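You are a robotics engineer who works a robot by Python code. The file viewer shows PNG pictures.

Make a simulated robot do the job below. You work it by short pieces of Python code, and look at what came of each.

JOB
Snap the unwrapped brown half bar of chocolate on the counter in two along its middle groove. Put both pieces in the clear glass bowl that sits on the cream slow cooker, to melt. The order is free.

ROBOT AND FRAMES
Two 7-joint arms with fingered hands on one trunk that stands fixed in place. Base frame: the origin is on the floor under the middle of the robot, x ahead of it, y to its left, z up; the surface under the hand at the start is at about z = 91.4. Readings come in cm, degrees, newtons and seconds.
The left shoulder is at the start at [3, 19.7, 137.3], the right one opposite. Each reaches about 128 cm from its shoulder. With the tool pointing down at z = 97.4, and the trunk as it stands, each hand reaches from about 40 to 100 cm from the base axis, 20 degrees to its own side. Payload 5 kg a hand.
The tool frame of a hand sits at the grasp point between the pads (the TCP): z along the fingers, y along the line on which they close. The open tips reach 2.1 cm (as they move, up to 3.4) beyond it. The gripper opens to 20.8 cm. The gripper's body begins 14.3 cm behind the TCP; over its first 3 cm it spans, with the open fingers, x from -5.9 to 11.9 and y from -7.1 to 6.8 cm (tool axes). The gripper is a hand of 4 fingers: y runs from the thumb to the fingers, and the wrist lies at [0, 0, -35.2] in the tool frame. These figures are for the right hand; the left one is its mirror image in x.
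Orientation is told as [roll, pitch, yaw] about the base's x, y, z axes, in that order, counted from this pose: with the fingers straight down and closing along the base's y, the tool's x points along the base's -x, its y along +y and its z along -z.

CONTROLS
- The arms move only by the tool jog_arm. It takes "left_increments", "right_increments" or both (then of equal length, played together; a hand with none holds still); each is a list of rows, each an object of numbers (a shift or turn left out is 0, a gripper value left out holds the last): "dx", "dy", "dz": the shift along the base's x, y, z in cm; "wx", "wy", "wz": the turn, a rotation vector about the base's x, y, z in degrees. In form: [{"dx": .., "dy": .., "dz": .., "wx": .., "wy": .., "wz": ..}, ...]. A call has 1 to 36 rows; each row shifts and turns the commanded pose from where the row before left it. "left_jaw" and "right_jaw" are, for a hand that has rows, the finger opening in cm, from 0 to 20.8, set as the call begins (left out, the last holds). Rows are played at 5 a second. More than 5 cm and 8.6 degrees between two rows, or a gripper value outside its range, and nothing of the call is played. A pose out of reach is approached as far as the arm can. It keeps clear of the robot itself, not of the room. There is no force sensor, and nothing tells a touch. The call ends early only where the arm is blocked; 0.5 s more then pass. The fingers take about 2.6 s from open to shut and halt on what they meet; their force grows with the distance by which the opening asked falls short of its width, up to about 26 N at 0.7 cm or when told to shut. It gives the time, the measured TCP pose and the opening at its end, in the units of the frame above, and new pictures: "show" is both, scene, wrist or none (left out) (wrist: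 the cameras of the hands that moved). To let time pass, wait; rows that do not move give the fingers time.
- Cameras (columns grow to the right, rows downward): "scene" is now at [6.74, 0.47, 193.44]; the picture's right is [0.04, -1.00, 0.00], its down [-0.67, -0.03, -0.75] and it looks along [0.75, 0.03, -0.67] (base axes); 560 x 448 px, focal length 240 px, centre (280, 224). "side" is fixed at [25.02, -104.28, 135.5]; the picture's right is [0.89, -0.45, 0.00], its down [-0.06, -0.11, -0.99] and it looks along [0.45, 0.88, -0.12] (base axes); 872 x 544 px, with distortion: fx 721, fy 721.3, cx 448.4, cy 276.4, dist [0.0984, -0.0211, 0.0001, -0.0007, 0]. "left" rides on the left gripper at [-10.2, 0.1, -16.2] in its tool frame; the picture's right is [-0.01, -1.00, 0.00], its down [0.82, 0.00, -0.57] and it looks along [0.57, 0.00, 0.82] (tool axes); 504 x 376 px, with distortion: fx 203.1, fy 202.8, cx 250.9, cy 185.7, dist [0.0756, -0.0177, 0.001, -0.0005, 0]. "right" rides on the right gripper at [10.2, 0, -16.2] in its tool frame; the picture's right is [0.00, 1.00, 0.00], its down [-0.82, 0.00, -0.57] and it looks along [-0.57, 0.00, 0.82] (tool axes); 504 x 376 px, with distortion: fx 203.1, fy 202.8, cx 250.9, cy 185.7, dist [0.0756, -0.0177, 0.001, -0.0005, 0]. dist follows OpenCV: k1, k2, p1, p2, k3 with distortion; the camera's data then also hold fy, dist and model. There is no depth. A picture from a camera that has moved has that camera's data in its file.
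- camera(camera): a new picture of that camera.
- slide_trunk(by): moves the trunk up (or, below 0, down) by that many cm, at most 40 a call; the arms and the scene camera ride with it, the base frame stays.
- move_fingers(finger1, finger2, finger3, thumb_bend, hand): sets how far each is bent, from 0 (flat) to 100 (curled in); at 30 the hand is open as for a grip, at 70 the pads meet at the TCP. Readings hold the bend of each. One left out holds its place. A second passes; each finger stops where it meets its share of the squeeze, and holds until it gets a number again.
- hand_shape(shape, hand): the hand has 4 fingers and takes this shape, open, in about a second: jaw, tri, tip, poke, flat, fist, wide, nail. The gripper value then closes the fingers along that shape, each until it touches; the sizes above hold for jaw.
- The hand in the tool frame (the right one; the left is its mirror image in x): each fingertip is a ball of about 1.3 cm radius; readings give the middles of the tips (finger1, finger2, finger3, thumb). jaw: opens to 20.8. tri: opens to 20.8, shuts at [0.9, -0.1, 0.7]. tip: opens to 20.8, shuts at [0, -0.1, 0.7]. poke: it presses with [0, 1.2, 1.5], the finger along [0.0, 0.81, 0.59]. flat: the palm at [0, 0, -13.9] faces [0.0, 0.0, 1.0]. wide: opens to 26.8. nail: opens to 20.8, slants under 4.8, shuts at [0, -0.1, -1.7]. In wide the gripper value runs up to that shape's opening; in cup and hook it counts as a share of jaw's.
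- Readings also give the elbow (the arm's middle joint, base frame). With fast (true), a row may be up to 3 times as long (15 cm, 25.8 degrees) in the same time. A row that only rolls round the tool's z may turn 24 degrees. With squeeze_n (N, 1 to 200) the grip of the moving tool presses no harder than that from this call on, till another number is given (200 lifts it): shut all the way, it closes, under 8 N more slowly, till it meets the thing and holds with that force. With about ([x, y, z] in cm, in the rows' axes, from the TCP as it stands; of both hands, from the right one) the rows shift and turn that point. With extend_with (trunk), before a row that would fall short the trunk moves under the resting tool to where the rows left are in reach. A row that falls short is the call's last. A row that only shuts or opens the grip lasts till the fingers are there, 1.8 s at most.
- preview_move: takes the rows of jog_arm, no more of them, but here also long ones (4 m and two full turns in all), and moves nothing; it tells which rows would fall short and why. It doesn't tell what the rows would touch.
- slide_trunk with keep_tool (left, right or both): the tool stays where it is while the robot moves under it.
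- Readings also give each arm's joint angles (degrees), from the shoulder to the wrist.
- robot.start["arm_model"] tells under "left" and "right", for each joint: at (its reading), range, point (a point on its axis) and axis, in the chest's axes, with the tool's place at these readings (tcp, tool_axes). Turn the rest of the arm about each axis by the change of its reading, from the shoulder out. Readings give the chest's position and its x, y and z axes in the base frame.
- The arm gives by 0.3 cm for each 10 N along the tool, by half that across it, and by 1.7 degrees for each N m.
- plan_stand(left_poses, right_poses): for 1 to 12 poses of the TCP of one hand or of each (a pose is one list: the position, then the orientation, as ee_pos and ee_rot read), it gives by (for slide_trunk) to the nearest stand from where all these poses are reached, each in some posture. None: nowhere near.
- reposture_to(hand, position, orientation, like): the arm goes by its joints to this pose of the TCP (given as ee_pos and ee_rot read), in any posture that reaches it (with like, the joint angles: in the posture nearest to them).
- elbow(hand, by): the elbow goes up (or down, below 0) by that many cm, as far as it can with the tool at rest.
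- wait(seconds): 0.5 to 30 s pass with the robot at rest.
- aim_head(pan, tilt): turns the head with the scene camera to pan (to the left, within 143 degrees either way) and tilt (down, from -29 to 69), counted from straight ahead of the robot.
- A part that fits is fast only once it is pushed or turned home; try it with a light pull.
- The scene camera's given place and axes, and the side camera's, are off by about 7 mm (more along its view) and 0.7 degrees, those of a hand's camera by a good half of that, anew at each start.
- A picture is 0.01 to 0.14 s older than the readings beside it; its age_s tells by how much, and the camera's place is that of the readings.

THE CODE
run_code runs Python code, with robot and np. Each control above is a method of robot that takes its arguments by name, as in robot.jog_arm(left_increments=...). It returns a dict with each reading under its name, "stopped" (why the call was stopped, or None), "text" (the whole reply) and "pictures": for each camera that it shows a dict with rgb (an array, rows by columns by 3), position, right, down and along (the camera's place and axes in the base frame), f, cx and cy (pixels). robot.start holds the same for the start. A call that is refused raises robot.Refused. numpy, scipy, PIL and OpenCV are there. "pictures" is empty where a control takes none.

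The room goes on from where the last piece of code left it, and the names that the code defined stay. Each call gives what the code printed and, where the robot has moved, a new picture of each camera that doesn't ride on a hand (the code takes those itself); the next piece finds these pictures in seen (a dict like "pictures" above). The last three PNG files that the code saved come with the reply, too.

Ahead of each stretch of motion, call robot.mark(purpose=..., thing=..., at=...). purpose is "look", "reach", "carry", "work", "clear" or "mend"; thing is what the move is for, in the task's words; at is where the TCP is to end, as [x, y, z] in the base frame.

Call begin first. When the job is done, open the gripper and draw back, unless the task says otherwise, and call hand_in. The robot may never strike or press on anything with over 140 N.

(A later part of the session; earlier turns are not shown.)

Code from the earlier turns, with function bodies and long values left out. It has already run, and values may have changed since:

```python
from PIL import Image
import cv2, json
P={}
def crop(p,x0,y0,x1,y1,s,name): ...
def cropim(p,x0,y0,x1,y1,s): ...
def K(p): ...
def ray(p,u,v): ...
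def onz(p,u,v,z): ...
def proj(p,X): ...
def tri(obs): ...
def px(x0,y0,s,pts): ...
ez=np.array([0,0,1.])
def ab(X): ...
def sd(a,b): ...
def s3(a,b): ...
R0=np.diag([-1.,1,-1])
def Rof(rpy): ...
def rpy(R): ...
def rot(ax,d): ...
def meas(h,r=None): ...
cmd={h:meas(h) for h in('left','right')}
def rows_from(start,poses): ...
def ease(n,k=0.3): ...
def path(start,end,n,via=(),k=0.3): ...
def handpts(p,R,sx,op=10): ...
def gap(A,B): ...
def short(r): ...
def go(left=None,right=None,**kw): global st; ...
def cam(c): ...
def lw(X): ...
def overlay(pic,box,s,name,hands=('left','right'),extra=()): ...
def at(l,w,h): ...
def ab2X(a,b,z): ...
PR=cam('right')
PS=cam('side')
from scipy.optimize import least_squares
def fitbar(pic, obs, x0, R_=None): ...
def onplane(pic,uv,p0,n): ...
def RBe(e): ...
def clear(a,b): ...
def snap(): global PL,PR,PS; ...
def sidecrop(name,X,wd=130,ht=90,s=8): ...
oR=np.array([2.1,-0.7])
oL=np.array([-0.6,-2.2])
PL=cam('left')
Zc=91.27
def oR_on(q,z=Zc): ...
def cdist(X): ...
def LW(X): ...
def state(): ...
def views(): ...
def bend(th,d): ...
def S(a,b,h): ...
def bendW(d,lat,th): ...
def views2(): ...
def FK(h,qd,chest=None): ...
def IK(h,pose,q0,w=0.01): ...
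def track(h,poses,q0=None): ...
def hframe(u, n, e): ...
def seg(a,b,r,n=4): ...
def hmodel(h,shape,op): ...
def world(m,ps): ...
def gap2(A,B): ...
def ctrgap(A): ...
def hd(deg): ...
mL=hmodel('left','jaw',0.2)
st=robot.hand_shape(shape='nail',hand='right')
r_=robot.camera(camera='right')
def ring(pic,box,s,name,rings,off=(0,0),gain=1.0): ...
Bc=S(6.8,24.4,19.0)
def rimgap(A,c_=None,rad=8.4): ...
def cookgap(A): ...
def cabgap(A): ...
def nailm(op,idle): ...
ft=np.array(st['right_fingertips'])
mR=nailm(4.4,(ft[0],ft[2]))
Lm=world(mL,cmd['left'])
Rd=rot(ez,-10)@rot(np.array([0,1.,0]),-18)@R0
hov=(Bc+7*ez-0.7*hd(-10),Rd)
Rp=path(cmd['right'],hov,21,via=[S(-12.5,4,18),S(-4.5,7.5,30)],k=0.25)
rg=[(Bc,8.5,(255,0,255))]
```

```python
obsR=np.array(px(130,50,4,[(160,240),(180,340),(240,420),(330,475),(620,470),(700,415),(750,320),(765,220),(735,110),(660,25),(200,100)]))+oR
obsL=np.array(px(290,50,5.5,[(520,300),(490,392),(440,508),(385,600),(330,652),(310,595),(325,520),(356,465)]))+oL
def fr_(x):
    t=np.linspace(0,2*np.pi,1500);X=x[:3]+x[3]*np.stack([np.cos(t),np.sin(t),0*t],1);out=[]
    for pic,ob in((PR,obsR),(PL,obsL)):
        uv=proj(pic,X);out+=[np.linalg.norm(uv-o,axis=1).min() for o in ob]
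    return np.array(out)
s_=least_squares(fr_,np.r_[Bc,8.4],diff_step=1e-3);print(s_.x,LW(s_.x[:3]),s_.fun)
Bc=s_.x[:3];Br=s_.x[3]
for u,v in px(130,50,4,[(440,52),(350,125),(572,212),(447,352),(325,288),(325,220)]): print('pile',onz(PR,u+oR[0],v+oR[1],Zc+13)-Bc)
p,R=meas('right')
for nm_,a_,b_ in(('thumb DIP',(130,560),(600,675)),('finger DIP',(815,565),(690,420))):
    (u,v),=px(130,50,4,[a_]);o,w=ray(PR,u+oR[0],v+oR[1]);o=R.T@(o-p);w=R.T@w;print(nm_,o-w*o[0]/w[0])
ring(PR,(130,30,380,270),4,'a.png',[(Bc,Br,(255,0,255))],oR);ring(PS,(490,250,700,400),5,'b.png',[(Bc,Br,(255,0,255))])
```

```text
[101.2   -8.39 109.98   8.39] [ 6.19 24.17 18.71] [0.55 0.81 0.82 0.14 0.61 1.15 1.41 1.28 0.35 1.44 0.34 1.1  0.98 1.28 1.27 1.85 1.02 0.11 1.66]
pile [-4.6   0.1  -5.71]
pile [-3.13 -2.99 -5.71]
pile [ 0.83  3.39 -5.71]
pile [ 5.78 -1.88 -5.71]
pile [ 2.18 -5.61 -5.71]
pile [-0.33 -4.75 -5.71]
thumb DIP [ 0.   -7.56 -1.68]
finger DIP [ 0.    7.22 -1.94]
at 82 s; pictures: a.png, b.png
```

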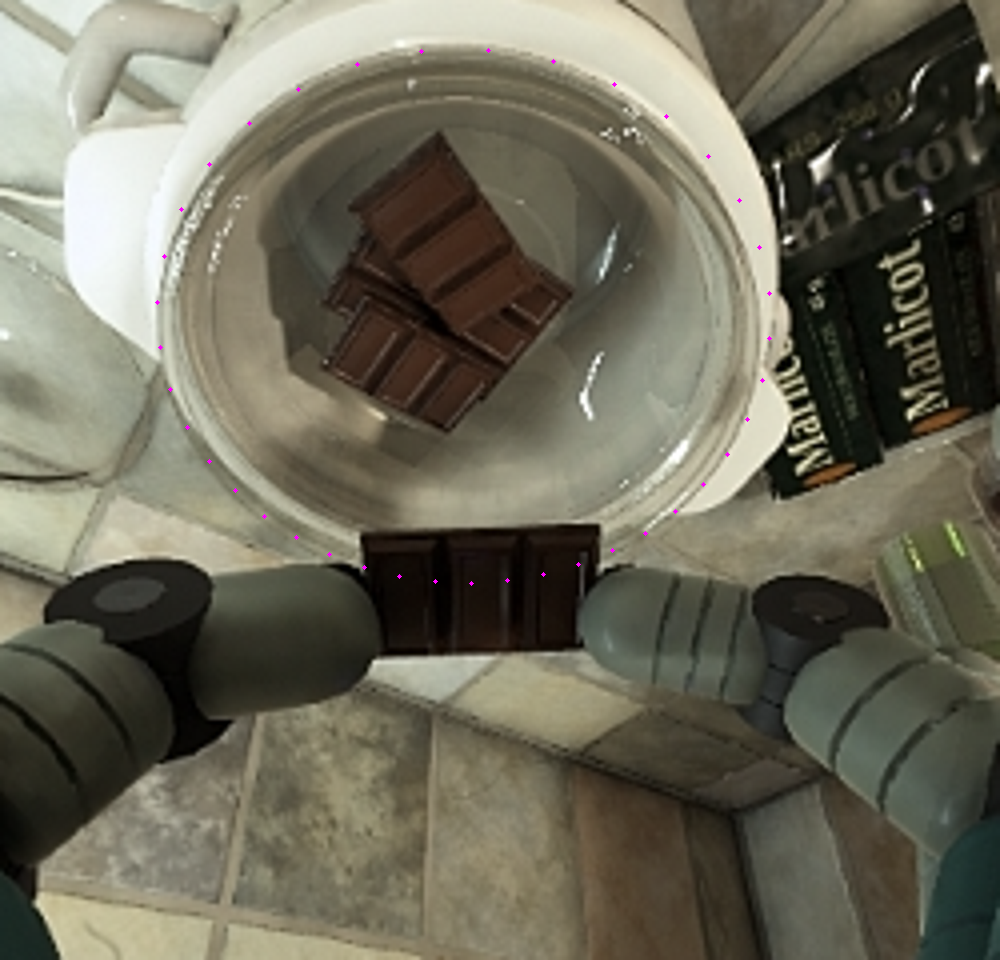

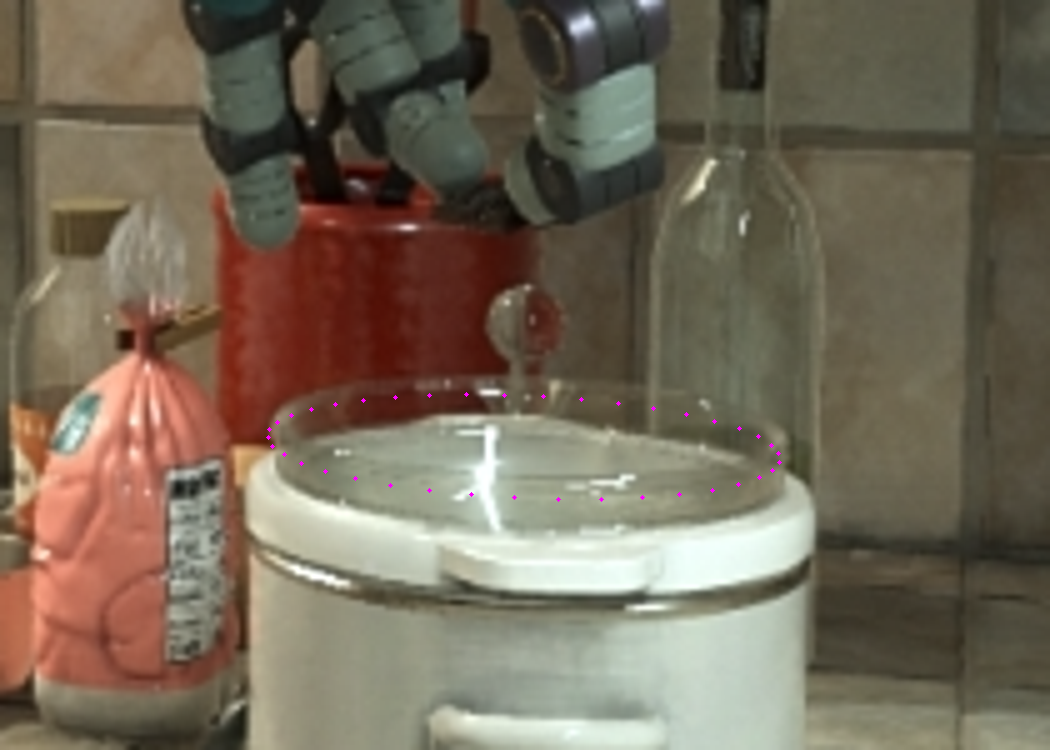

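```python
cmd_p,cmd_R=cmd['right'];off=meas('right')[0]-cmd_p
rel_=(np.array([101.5,-7.3,110.9])-off,cmd_R)
go(right=path(cmd['right'],rel_,5))
snap();ring(PS,(490,250,700,400),5,'b.png',[])
state()
```

```text
stopped None
time_s 83.2
left_ee_pos [72.42, 20.97, 113.15]
left_ee_rot [-45.0, 0.3, 55.3]
left_grip_width 0.0
left_bend [71.0, 69.0, 73.0, 71.0]
left_fingertips [[-3.61, 1.09, 0.83], [-0.02, 1.63, 0.86], [3.7, 0.24, 0.3], [0.06, -1.17, 0.42]]
left_joint angles [48.9, 29.8, 39.0, 124.2, 122.2, 0.8, -2.5]
left_elbow [22.75, 50.52, 168.32]
right_ee_pos [101.37, -7.17, 110.91]
right_ee_rot [0.2, -18.4, -9.8]
right_grip_width 4.27
right_bend [25.0, 66.0, 25.0, 52.0]
right_fingertips [[3.76, 12.39, 0.59], [-0.03, 3.52, -1.55], [-3.74, 12.53, 0.6], [-0.04, -3.67, -1.86]]
right_joint angles [-9.8, 66.7, 1.6, 45.3, -32.2, 56.8, -57.9]
right_elbow [48.03, -17.24, 154.25]
right joints allow a turn about the tool's z of [250.0, -120.0]
chest position [0.64, 0.26, 137.1]
left err (l,w,z) [-0.01  0.    0.01] rot [ 0.  -0.  -0.1]
right err (l,w,z) [0.03 0.07 0.14] rot [ 0.12 -0.43  0.26]
left [  7.03 -16.93  21.88] cmd [  7.03 -16.92  21.87] [[10.55, -17.72, 20.5], [6.95, -17.47, 20.12], [3.39, -16.27, 21.52], [7.16, -15.82, 22.41]]
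right [ 7.18 23.44 19.64] cmd [ 7.11 23.41 19.5 ] [[15.45, 13.61, 17.93], [9.81, 21.06, 21.13], [19.61, 19.39, 20.29], [3.84, 25.08, 21.41]]
at 83 s; pictures: scene, side, b.png
```

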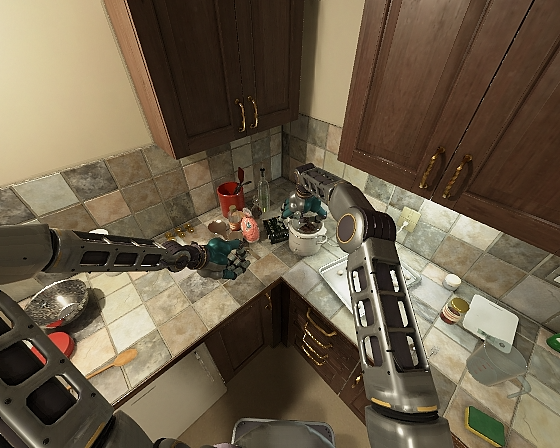

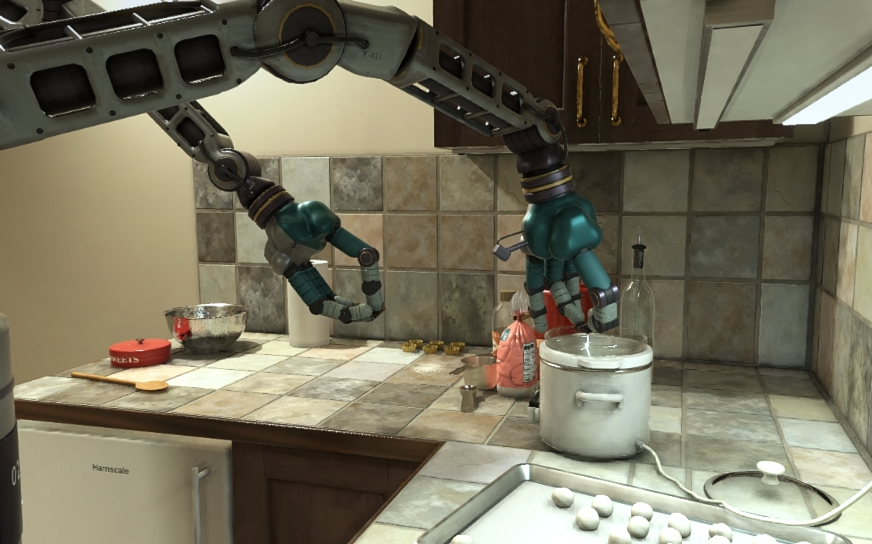

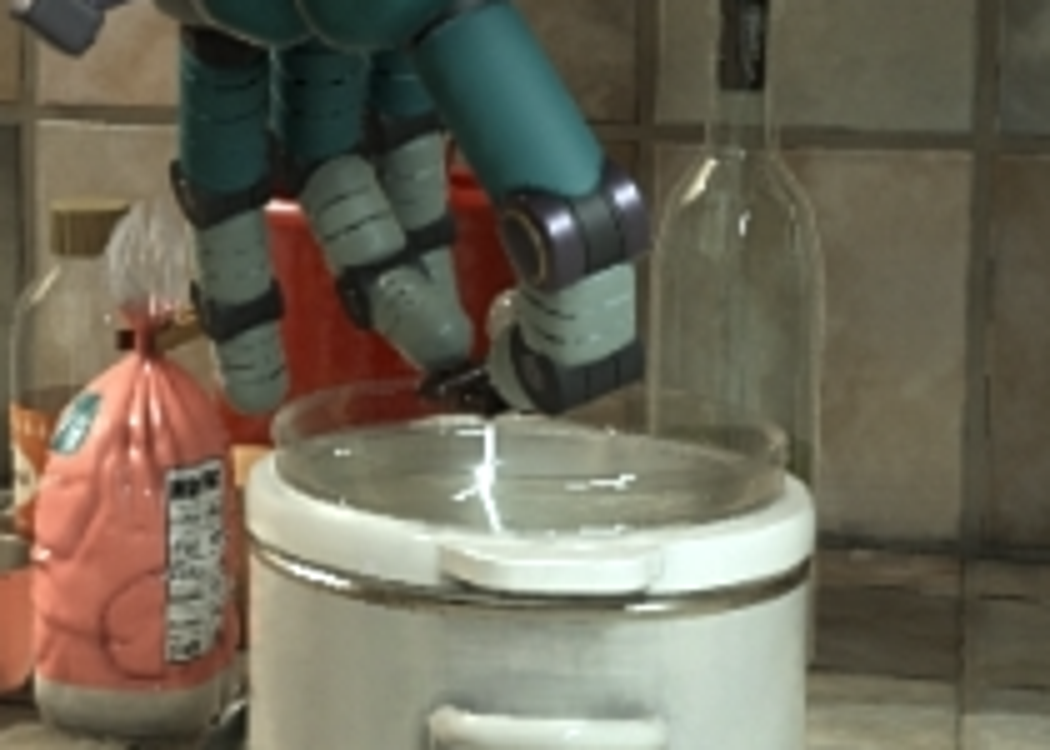

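```python
rel2=(rel_[0]-0.7*ez,rel_[1])
go(right=[rel2])
robot.mark(purpose='clear',thing='second piece of chocolate',at=rel2[0].tolist())
go(right=[rel2,rel2],right_jaw=5.6,squeeze_n=200)
state();snap()
ring(PR,(110,50,390,290),3.8,'a.png',[]);ring(PS,(490,250,700,400),5,'b.png',[])
```

```text
stopped None
time_s 83.8
left_ee_pos [72.43, 20.96, 113.14]
left_ee_rot [-45.0, 0.3, 55.3]
left_grip_width 0.0
left_bend [71.0, 69.0, 73.0, 71.0]
left_fingertips [[-3.61, 1.09, 0.83], [-0.02, 1.63, 0.86], [3.7, 0.24, 0.3], [0.06, -1.17, 0.42]]
left_joint angles [48.9, 29.8, 39.0, 124.2, 122.2, 0.8, -2.5]
left_elbow [22.75, 50.52, 168.32]
right_ee_pos [101.47, -7.2, 110.29]
right_ee_rot [0.3, -18.4, -9.9]
right_grip_width 4.27
right_bend [25.0, 66.0, 25.0, 52.0]
right_fingertips [[3.76, 12.39, 0.59], [-0.03, 3.52, -1.55], [-3.74, 12.53, 0.6], [-0.04, -3.67, -1.86]]
right_joint angles [-9.6, 67.1, 1.6, 45.4, -32.2, 56.3, -57.8]
right_elbow [47.9, -17.38, 153.78]
right joints allow a turn about the tool's z of [250.0, -120.0]
chest position [0.65, 0.26, 137.1]
left err (l,w,z) [0. 0. 0.] rot [ 0.  -0.  -0.1]
right err (l,w,z) [0.12 0.12 0.22] rot [ 0.21 -0.44  0.19]
stopped None
time_s 85.4
left_ee_pos [72.43, 20.97, 113.13]
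left_ee_rot [-45.0, 0.3, 55.3]
left_grip_width 0.0
left_bend [71.0, 69.0, 73.0, 71.0]
left_fingertips [[-3.61, 1.09, 0.83], [-0.02, 1.63, 0.86], [3.7, 0.24, 0.3], [0.06, -1.17, 0.42]]
left_joint angles [48.9, 29.8, 38.9, 124.2, 122.2, 0.8, -2.5]
left_elbow [22.75, 50.52, 168.32]
right_ee_pos [101.47, -7.18, 110.28]
right_ee_rot [0.3, -18.4, -9.8]
right_grip_width 5.58
right_bend [0.0, 62.0, 0.0, 48.0]
right_fingertips [[3.71, 16.35, -1.95], [-0.04, 4.14, -0.61], [-3.66, 16.4, -1.86], [0.02, -4.36, -1.05]]
right_joint angles [-9.6, 67.1, 1.6, 45.4, -32.2, 56.3, -57.9]
right_elbow [47.9, -17.38, 153.78]
right joints allow a turn about the tool's z of [250.0, -120.0]
chest position [0.65, 0.26, 137.09]
left err (l,w,z) [-0.01  0.01 -0.01] rot [ 0.  -0.  -0.1]
right err (l,w,z) [0.11 0.13 0.21] rot [ 0.21 -0.44  0.29]
left [  7.04 -16.93  21.86] cmd [  7.03 -16.92  21.87] [[10.56, -17.71, 20.48], [6.96, -17.46, 20.1], [3.39, -16.26, 21.5], [7.17, -15.81, 22.39]]
right [ 7.24 23.52 19.01] cmd [ 7.11 23.41 18.8 ] [[18.33, 10.81, 19.77], [10.56, 21.04, 19.62], [22.36, 16.56, 22.01], [3.45, 25.71, 19.98]]
at 85 s; pictures: scene, side, a.png, b.png
```

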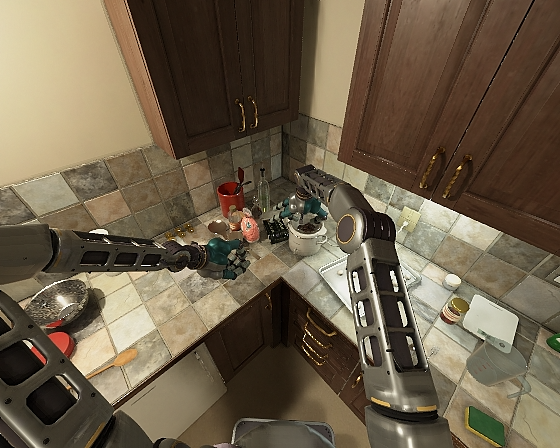

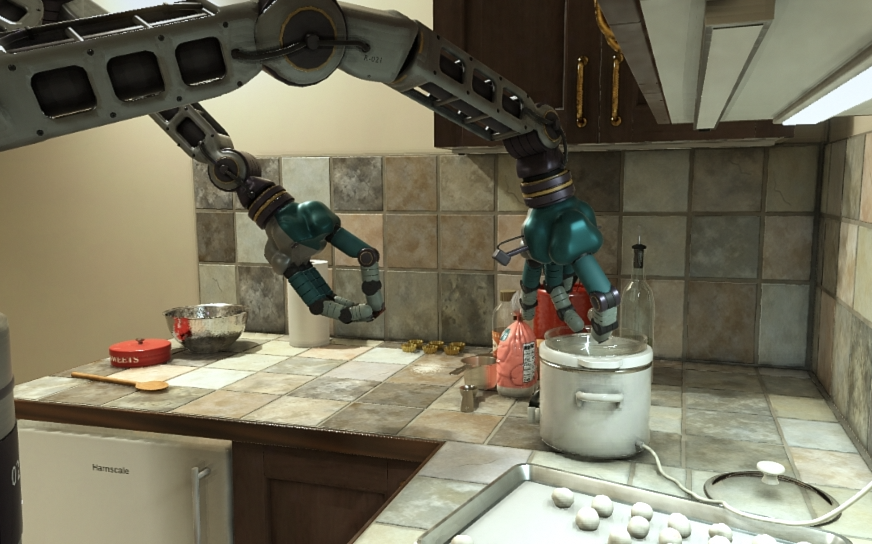

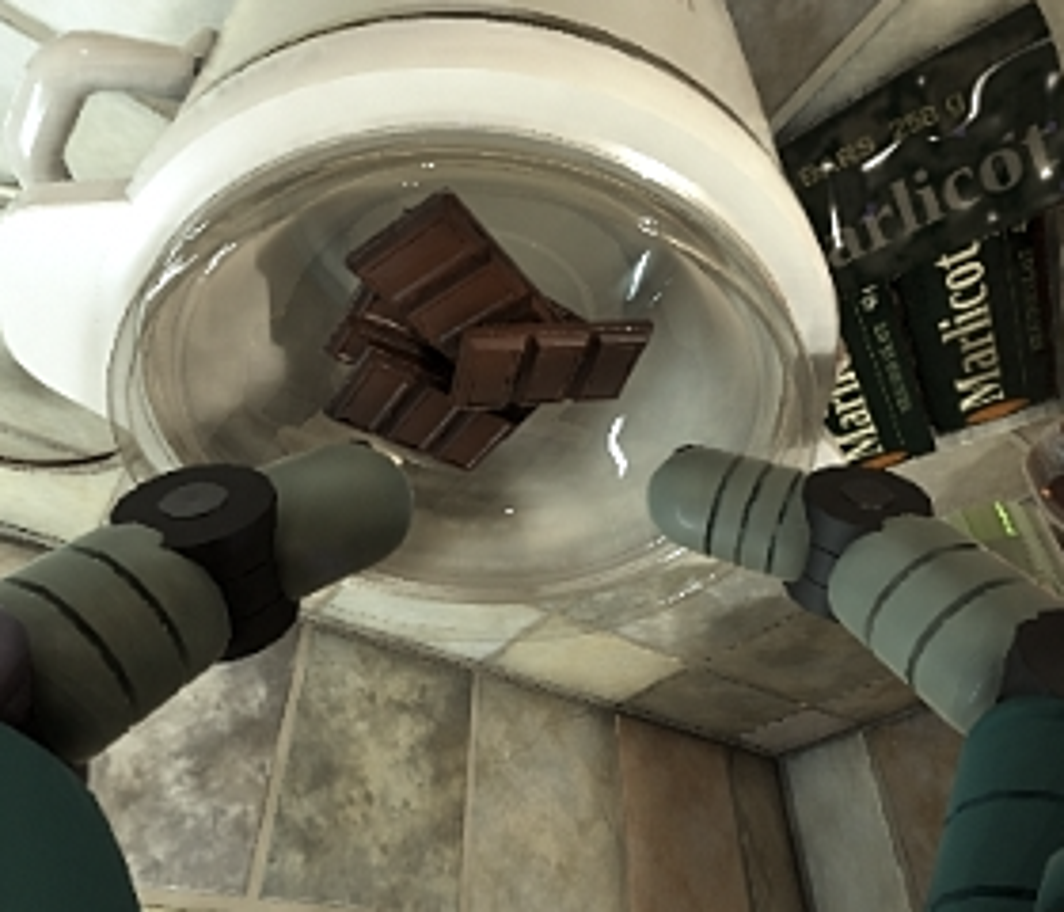

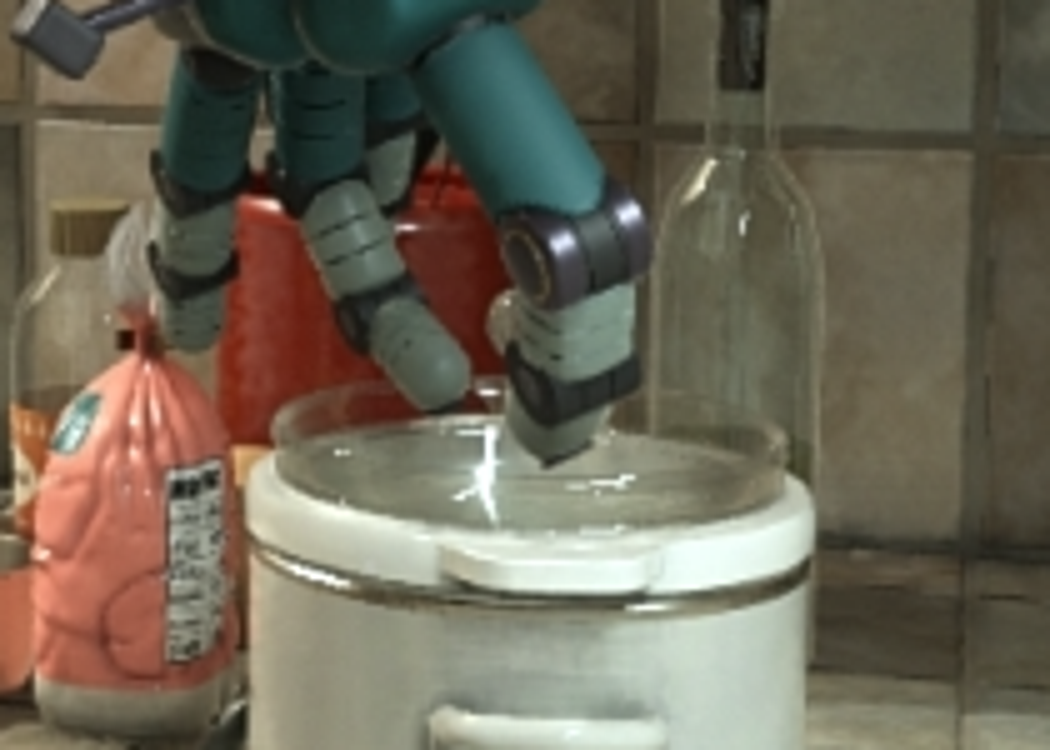

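```python
Bc=np.array([101.2,-8.4,110.0])
def drawm(pic,box,s,name,A_,off=(0,0)):
    im=np.array(cropim(pic,*box,s))
    for X,r in zip(*A_):
        d=(X-pic['position'])@np.array(pic['along'])
        if d<3: continue
        q=(proj(pic,X)[0]-off+0.5-box[:2])*s;cv2.circle(im,(int(q[0]),int(q[1])),int(r/d*pic['f']*s),(255,0,255),1)
    Image.fromarray(im).save(name)
drawm(PS,(240,160,420,340),5,'a.png',world(mL,meas('left')))
m0,m1=hmodel('left','jaw',0.1),hmodel('left','jaw',2.2)
def bowlgap(A):
    d=A[0]-Bc;rr=np.hypot(d[:,0],d[:,1]);t=np.linspace(0,np.pi/2,25)
    pr,pz=8.2*np.cos(t)**0.8,-7*np.sin(t)
    return (np.hypot(rr[:,None]-pr,d[:,2:3]-pz).min(1)-A[1]).min()
best=[]
for roll in(-60,-30,0,30,60):
    Rl=hframe(hd(-28),ez,64)@rot(ez,roll+1e-6)
    for dz in(-0.5,-1.5,-2.5):
        b_=max((min(bowlgap(world(m,(Bc+np.array([dx,dy,dz]),Rl))) for m in(m0,m1)),dx,dy) for dx in np.arange(-3,3.1,0.5) for dy in np.arange(-3,3.1,0.5))
        print(roll,dz,np.round(b_,2))
```

```text
-60 -0.5 [ 0.95  2.5  -0.5 ]
-60 -1.5 [ 0.47  3.   -0.5 ]
-60 -2.5 [-0.25  3.   -0.5 ]
-30 -0.5 [ 0.86  3.   -1.  ]
-30 -1.5 [ 0.31  3.   -2.  ]
-30 -2.5 [-0.18  3.   -2.  ]
0 -0.5 [ 0.91  2.5  -1.5 ]
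0 -1.5 [ 0.33  3.   -1.5 ]
0 -2.5 [-0.36  3.   -2.  ]
30 -0.5 [ 0.88  3.   -1.5 ]
30 -1.5 [ 0.24  3.   -2.  ]
30 -2.5 [-0.07  3.   -2.  ]
60 -0.5 [ 1.08  2.   -2.  ]
60 -1.5 [ 0.43  2.5  -2.  ]
60 -2.5 [-0.21  2.5  -2.  ]
at 85 s; pictures: a.png
```

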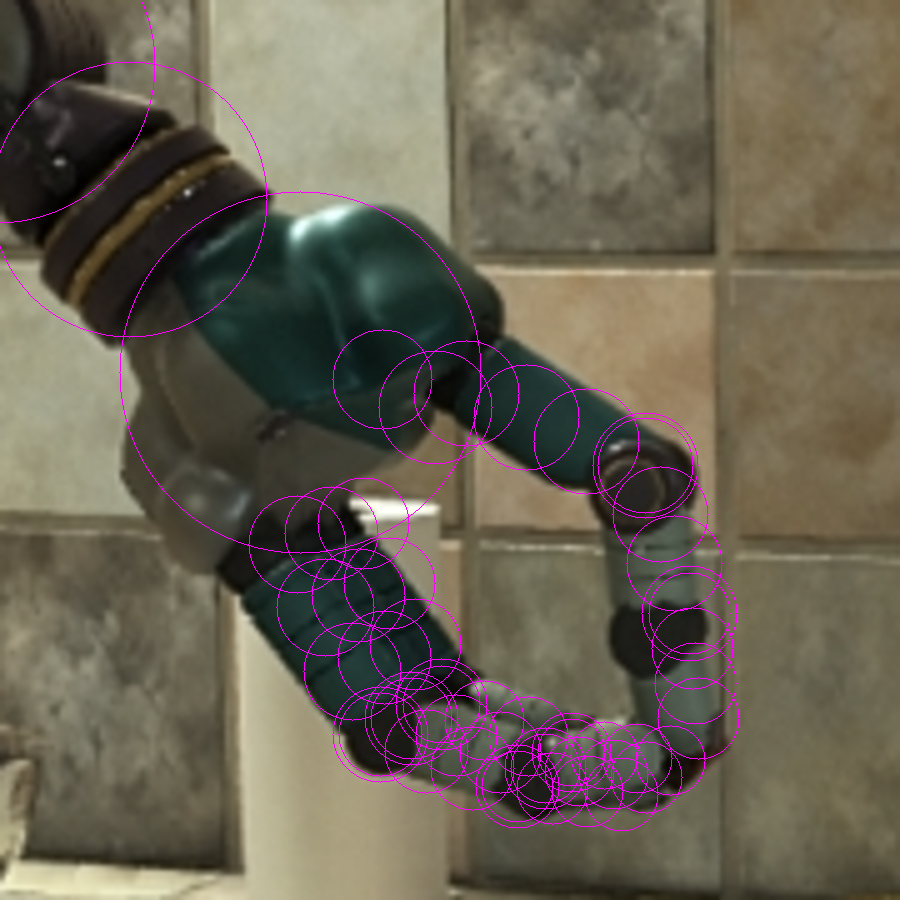

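```python
Rl=hframe(hd(-28),ez,63)
relL=(Bc+np.array([2.4,-1.5,-0.5]),Rl)
hovL=(relL[0]+np.array([-0.8,0.4,3.0]),Rl)
r0=cmd['right']
Rend=(np.array([66,-32,116.]),rot(ez,-15)@rot(np.array([0,1.,0]),-8)@R0)
Rp=path(r0,Rend,17,via=[r0[0]+[-1,0,14],r0[0]+[-12,-6,12]],k=0.25)
Lp=[cmd['left']]*6+path(cmd['left'],hovL,16,via=[np.array([88,6,122.]),hovL[0]+[-4,2,6]],k=0.28)
Rp=Rp+[Rp[-1]]*(len(Lp)-len(Rp))
ft=np.array(st['right_fingertips']);mR=nailm(5.6,(ft[0],ft[2]))
oL_,oR_=track('left',Lp),track('right',Rp)
def armm(h,q):
    p,R,pts=FK(h,q);P_=seg(pts[1],pts[3],7.5,8)+seg(pts[3],pts[5],6,8);return np.array([a for a,b in P_]),np.array([b for a,b in P_])
def cat(A,B): return np.r_[A[0],B[0]],np.r_[A[1],B[1]]
for i,(l_,r_) in enumerate(zip(Lp,Rp)):
    A_=cat(world(mL,l_),armm('left',oL_[i][0]));B_=cat(world(mR,r_),armm('right',oR_[i][0]))
    print(i,LW(l_[0]),LW(r_[0]),'hands',round(gap2(A_,B_),1),'rim',round(rimgap(A_).min(),1),round(rimgap(B_).min(),1),'cab',round(cabgap(A_),1),round(cabgap(B_),1),oL_[i][0].round(0))
print(robot.preview_move(left_increments=rows_from(cmd['left'],Lp+[relL]),right_increments=rows_from(cmd['right'],Rp+[Rp[-1]]))['text'])
```

```text
0 [  7.03 -16.92  21.87] [ 7.03 23.35 19.87] hands 24.3 rim 29.7 2.2 cab 52.1 11.7 [ 48.  30.  38. 124. 122.   1.  -2.]
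1 [  7.03 -16.92  21.87] [ 6.77 23.21 21.61] hands 24.1 rim 29.7 3.7 cab 52.1 11.7 [ 48.  30.  38. 124. 122.   1.  -2.]
2 [  7.03 -16.92  21.87] [ 6.07 22.92 23.93] hands 23.8 rim 29.7 6.0 cab 52.1 11.2 [ 48.  30.  38. 124. 122.   1.  -2.]
3 [  7.03 -16.92  21.87] [ 4.36 22.37 26.49] hands 23.2 rim 29.7 8.2 cab 52.1 9.8 [ 48.  30.  38. 124. 122.   1.  -2.]
4 [  7.03 -16.92  21.87] [ 1.37 21.57 28.38] hands 22.4 rim 29.7 9.7 cab 52.1 8.8 [ 48.  30.  38. 124. 122.   1.  -2.]
5 [  7.03 -16.92  21.87] [-2.1  20.76 29.18] hands 21.4 rim 29.7 10.4 cab 52.1 8.9 [ 48.  30.  38. 124. 122.   1.  -2.]
6 [  7.04 -15.94  22.26] [-5.67 20.02 29.36] hands 19.6 rim 28.8 10.8 cab 51.0 9.3 [ 46.  30.  37. 123. 123.  -0.  -2.]
7 [  7.04 -14.35  22.87] [-9.26 19.33 29.19] hands 17.8 rim 27.3 11.8 cab 49.2 9.9 [ 42.  30.  36. 121. 124.  -2.  -0.]
8 [  7.04 -12.13  23.66] [-12.84  18.7   28.81] hands 16.2 rim 25.3 11.7 cab 46.8 10.4 [ 38.  30.  34. 119. 125.  -4.   2.]
9 [ 7.01 -9.27 24.57] [-16.42  18.12  28.3 ] hands 15.2 rim 22.7 11.8 cab 43.7 10.9 [ 32.  31.  32. 116. 126.  -6.   4.]
10 [ 6.95 -5.75 25.51] [-19.98  17.57  27.71] hands 14.0 rim 19.6 12.4 cab 40.0 11.4 [ 27.  33.  30. 112. 126. -11.   7.]
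11 [ 6.86 -2.19 26.26] [-23.54  17.05  27.06] hands 14.0 rim 16.6 13.6 cab 36.4 11.9 [ 22.  35.  29. 107. 126. -15.   9.]
12 [ 6.74  1.4  26.81] [-27.1   16.57  26.38] hands 14.8 rim 13.7 15.3 cab 32.9 12.5 [ 18.  38.  29. 102. 127. -19.  11.]
13 [ 6.6   5.02 27.14] [-30.16  16.17  25.77] hands 15.5 rim 11.1 17.1 cab 29.6 12.9 [ 14.  41.  28.  96. 127. -24.  11.]
14 [ 6.44  8.66 27.22] [-32.54  15.87  25.29] hands 16.3 rim 8.7 18.7 cab 26.5 13.2 [ 11.  44.  28.  90. 128. -28.  12.]
15 [ 6.28 12.29 27.02] [-34.26  15.67  24.94] hands 16.8 rim 6.4 20.0 cab 23.9 13.5 [  7.  48.  28.  83. 128. -33.  12.]
16 [ 6.14 15.89 26.49] [-35.31  15.54  24.73] hands 16.7 rim 4.9 20.7 cab 21.5 13.6 [  4.  53.  28.  76. 129. -37.  11.]
17 [ 6.06 19.4  25.56] [-35.31  15.54  24.73] hands 16.4 rim 4.0 20.7 cab 18.3 13.6 [  1.  58.  28.  67. 130. -42.  10.]
18 [ 6.07 22.17 24.39] [-35.31  15.54  24.73] hands 16.7 rim 3.9 20.7 cab 16.2 13.6 [ -1.  63.  28.  59. 130. -45.   8.]
19 [ 6.18 24.16 23.15] [-35.31  15.54  24.73] hands 17.3 rim 3.4 20.7 cab 15.1 13.6 [ -3.  67.  28.  53. 130. -48.   6.]
20 [ 6.35 25.43 22.03] [-35.31  15.54  24.73] hands 17.8 rim 3.0 20.7 cab 14.7 13.6 [ -4.  70.  28.  47. 131. -50.   5.]
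21 [ 6.52 26.09 21.23] [-35.31  15.54  24.73] hands 18.2 rim 2.8 20.7 cab 14.8 13.6 [ -5.  72.  28.  44. 131. -52.   4.]
every row is in reach
left fingertips at the last pose, as now bent (base frame): [[104.8, -6.4, 108.4], [102.7, -9.4, 108.1], [101.8, -13.2, 109.2], [104.7, -10.5, 109.8]]
right fingertips at the last pose, as now bent (base frame): [[66.4, -15.4, 117.5], [67.0, -28.1, 116.8], [73.5, -17.1, 118.5], [64.8, -36.2, 117.1]]
at 85 s; pictures: scene, side
```

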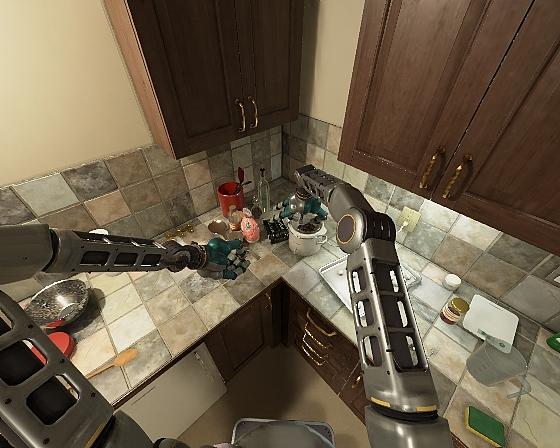

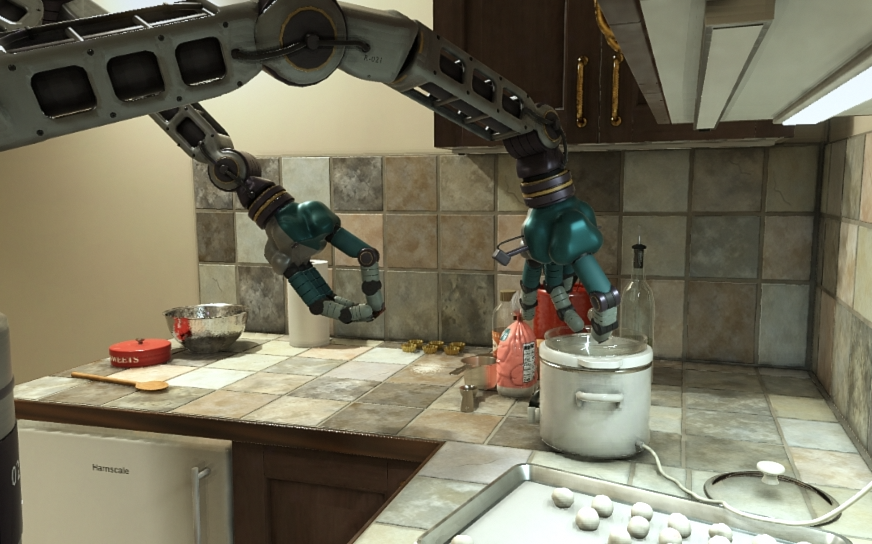

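```python
robot.mark(purpose='carry',thing='first piece of chocolate to the glass bowl',at=relL[0].tolist())
go(left=Lp,right=Rp)
state();snap()
rg=[(Bc,8.4,(255,0,255))]
ring(PL,(130,30,380,270),4,'a.png',rg,oL);ring(PS,(490,250,700,400),5,'b.png',[]);Image.fromarray(PR['rgb']).resize((1008,752),Image.LANCZOS).save('c.png')
```

```text
stopped None
time_s 91.0
left_ee_pos [102.69, -9.52, 112.61]
left_ee_rot [-27.1, 0.1, 61.4]
left_grip_width 0.0
left_bend [71.0, 69.0, 73.0, 71.0]
left_fingertips [[-3.61, 1.09, 0.83], [-0.02, 1.63, 0.86], [3.7, 0.24, 0.3], [0.06, -1.17, 0.42]]
left_joint angles [-4.3, 70.6, 28.8, 46.4, 130.5, -50.8, 4.0]
left_elbow [49.2, 18.9, 150.82]
right_ee_pos [65.92, -31.97, 116.14]
right_ee_rot [0.3, -8.2, -15.0]
right_grip_width 5.58
right_bend [0.0, 62.0, 0.0, 47.0]
right_fingertips [[3.7, 16.39, -1.97], [-0.04, 4.14, -0.61], [-3.67, 16.4, -2.05], [0.02, -4.36, -1.05]]
right_joint angles [3.8, 21.7, -2.1, 109.5, -30.7, 42.1, -60.3]
right_elbow [24.73, -35.84, 176.91]
left joints allow a turn about the tool's z of [180.0, -180.0]
right joints allow a turn about the tool's z of [310.0, -120.0]
chest position [0.65, -0.04, 137.15]
left err (l,w,z) [-0.06 -0.09  0.11] rot [-0.14 -0.04 -0.6 ]
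right err (l,w,z) [-0.08 -0.03  0.14] rot [ 0.24 -0.27  0.04]
left [ 6.42 26.03 21.34] cmd [ 6.52 26.09 21.23] [[9.73, 24.47, 20.1], [6.15, 25.0, 19.83], [2.84, 26.96, 20.97], [6.7, 27.23, 21.5]]
right [-35.34  15.46  24.87] cmd [-35.31  15.54  24.73] [[-23.01, 3.98, 26.38], [-31.76, 13.39, 25.5], [-19.43, 10.32, 27.51], [-39.23, 17.46, 25.88]]
at 91 s; pictures: scene, side, a.png, b.png, c.png
```

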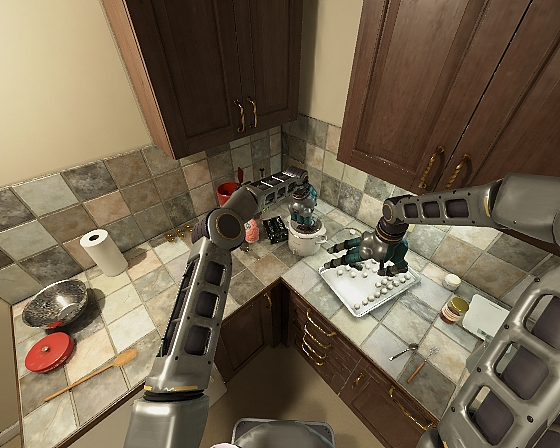

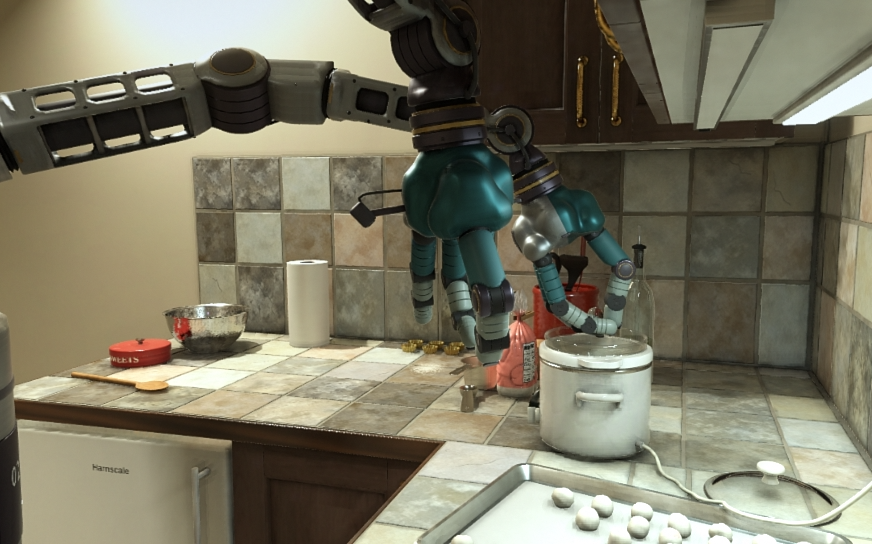

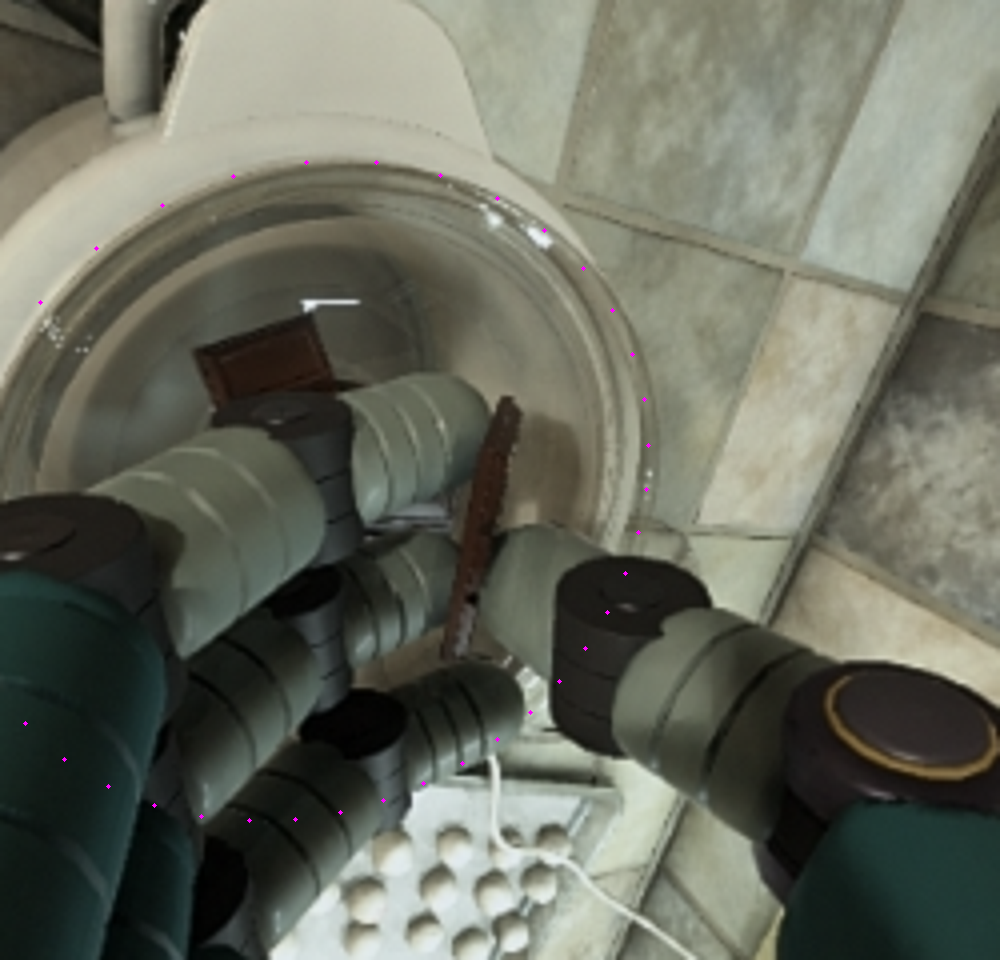

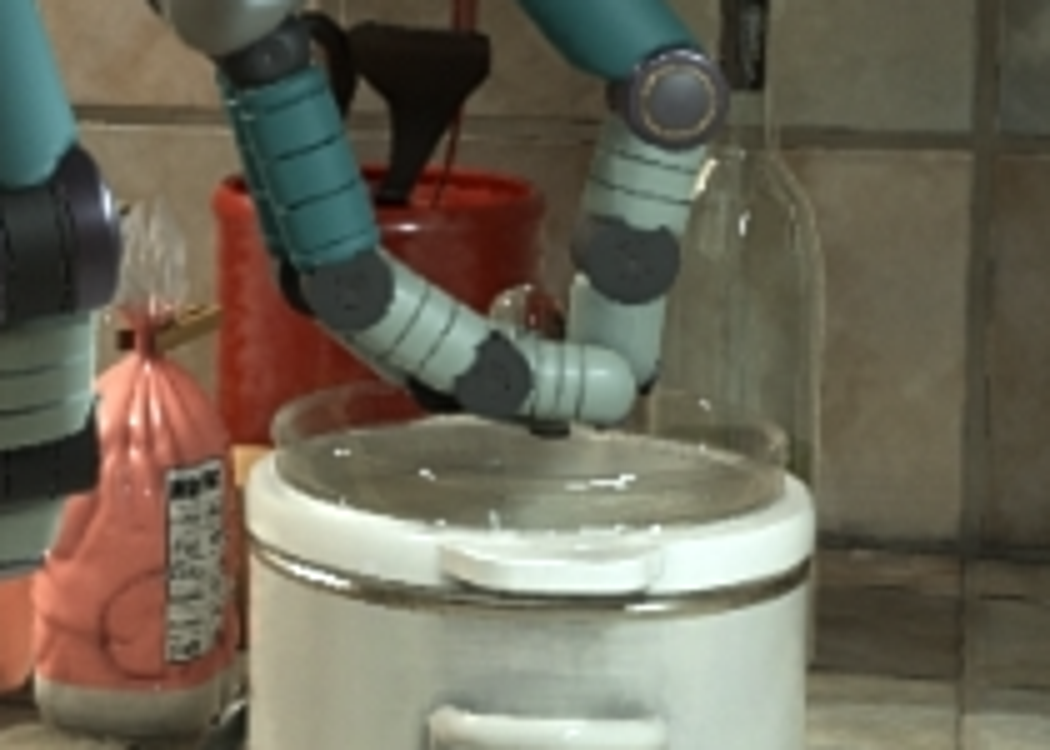

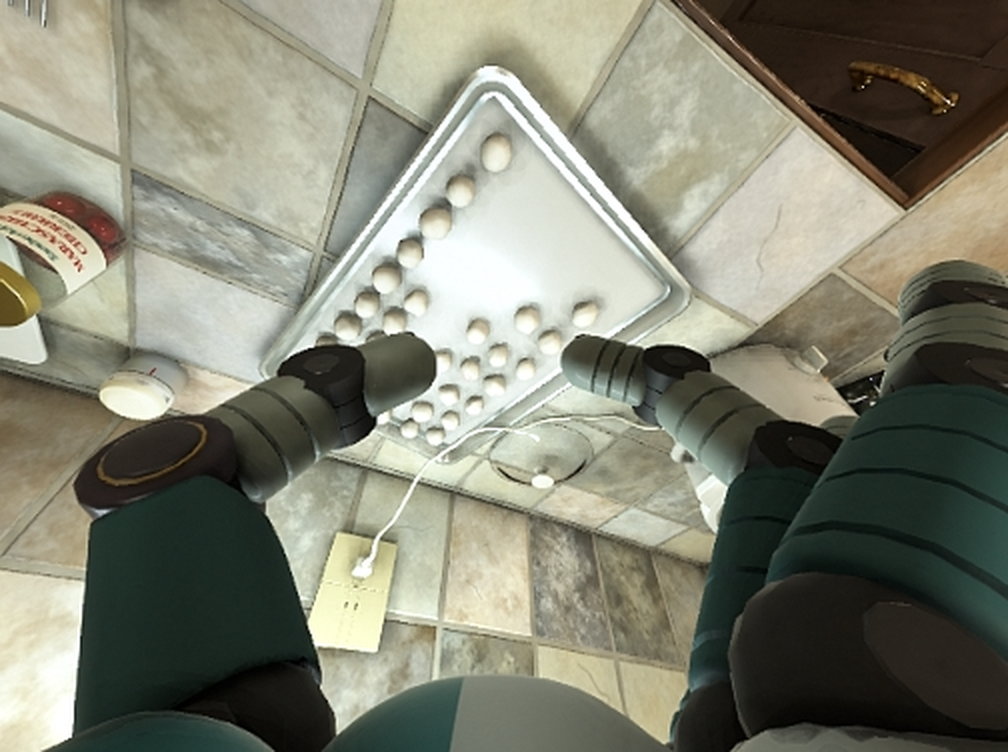

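```python
go(left=path(cmd['left'],relL,4))
robot.mark(purpose='clear',thing='first piece of chocolate',at=relL[0].tolist())
go(left=[relL,relL],left_jaw=2.4)
state();snap()
ring(PL,(130,30,380,270),4,'a.png',[],oL);ring(PS,(490,250,700,400),5,'b.png',[])
```

```text
stopped None
time_s 92.2
left_ee_pos [103.7, -9.93, 109.46]
left_ee_rot [-27.1, 0.1, 61.4]
left_grip_width 0.0
left_bend [71.0, 69.0, 73.0, 71.0]
left_fingertips [[-3.61, 1.09, 0.83], [-0.02, 1.63, 0.86], [3.7, 0.24, 0.3], [0.06, -1.17, 0.42]]
left_joint angles [-4.4, 74.0, 28.9, 43.3, 130.0, -50.1, 3.0]
left_elbow [49.86, 17.72, 148.26]
right_ee_pos [65.91, -32.01, 116.14]
right_ee_rot [0.3, -8.2, -15.0]
right_grip_width 5.58
right_bend [0.0, 62.0, 0.0, 47.0]
right_fingertips [[3.7, 16.39, -1.97], [-0.04, 4.14, -0.61], [-3.67, 16.4, -2.05], [0.02, -4.36, -1.05]]
right_joint angles [3.8, 21.6, -2.1, 109.5, -30.7, 42.0, -60.3]
right_elbow [24.33, -36.04, 177.04]
left joints allow a turn about the tool's z of [180.0, -180.0]
chest position [0.65, -0.08, 137.15]
left err (l,w,z) [ 0.09  0.05 -0.04] rot [-0.14 -0.04 -0.6 ]
right err (l,w,z) [-0.06 -0.07  0.14] rot [ 0.24 -0.27  0.04]
stopped None
time_s 93.7
left_ee_pos [103.69, -9.93, 109.5]
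left_ee_rot [-27.1, 0.1, 61.5]
left_grip_width 2.47
left_bend [65.0, 65.0, 66.0, 65.0]
left_fingertips [[-3.71, 2.46, 0.8], [0.05, 2.48, 0.85], [3.7, 2.34, 0.79], [-0.04, -2.63, 0.5]]
left_joint angles [-4.4, 73.9, 28.9, 43.4, 130.0, -50.1, 3.0]
left_elbow [49.86, 17.72, 148.26]
right_ee_pos [65.91, -32.01, 116.13]
right_ee_rot [0.3, -8.2, -15.0]
right_grip_width 5.58
right_bend [0.0, 62.0, 0.0, 47.0]
right_fingertips [[3.7, 16.39, -1.97], [-0.04, 4.14, -0.61], [-3.67, 16.4, -2.05], [0.02, -4.36, -1.05]]
right_joint angles [3.8, 21.7, -2.1, 109.5, -30.7, 42.0, -60.3]
right_elbow [24.33, -36.04, 177.04]
left joints allow a turn about the tool's z of [180.0, -180.0]
chest position [0.65, -0.07, 137.15]
left err (l,w,z) [0.09 0.04 0.  ] rot [-0.14 -0.04 -0.5 ]
right err (l,w,z) [-0.06 -0.07  0.13] rot [ 0.24 -0.27  0.04]
left [ 6.83 27.03 18.23] cmd [ 6.79 26.94 18.23] [[9.9, 24.26, 16.39], [6.28, 25.29, 16.34], [2.8, 26.39, 16.47], [7.57, 29.49, 18.98]]
right [-35.38  15.48  24.86] cmd [-35.31  15.54  24.73] [[-23.05, 4.0, 26.37], [-31.8, 13.41, 25.49], [-19.47, 10.34, 27.5], [-39.26, 17.48, 25.87]]
at 94 s; pictures: scene, side, a.png, b.png
```

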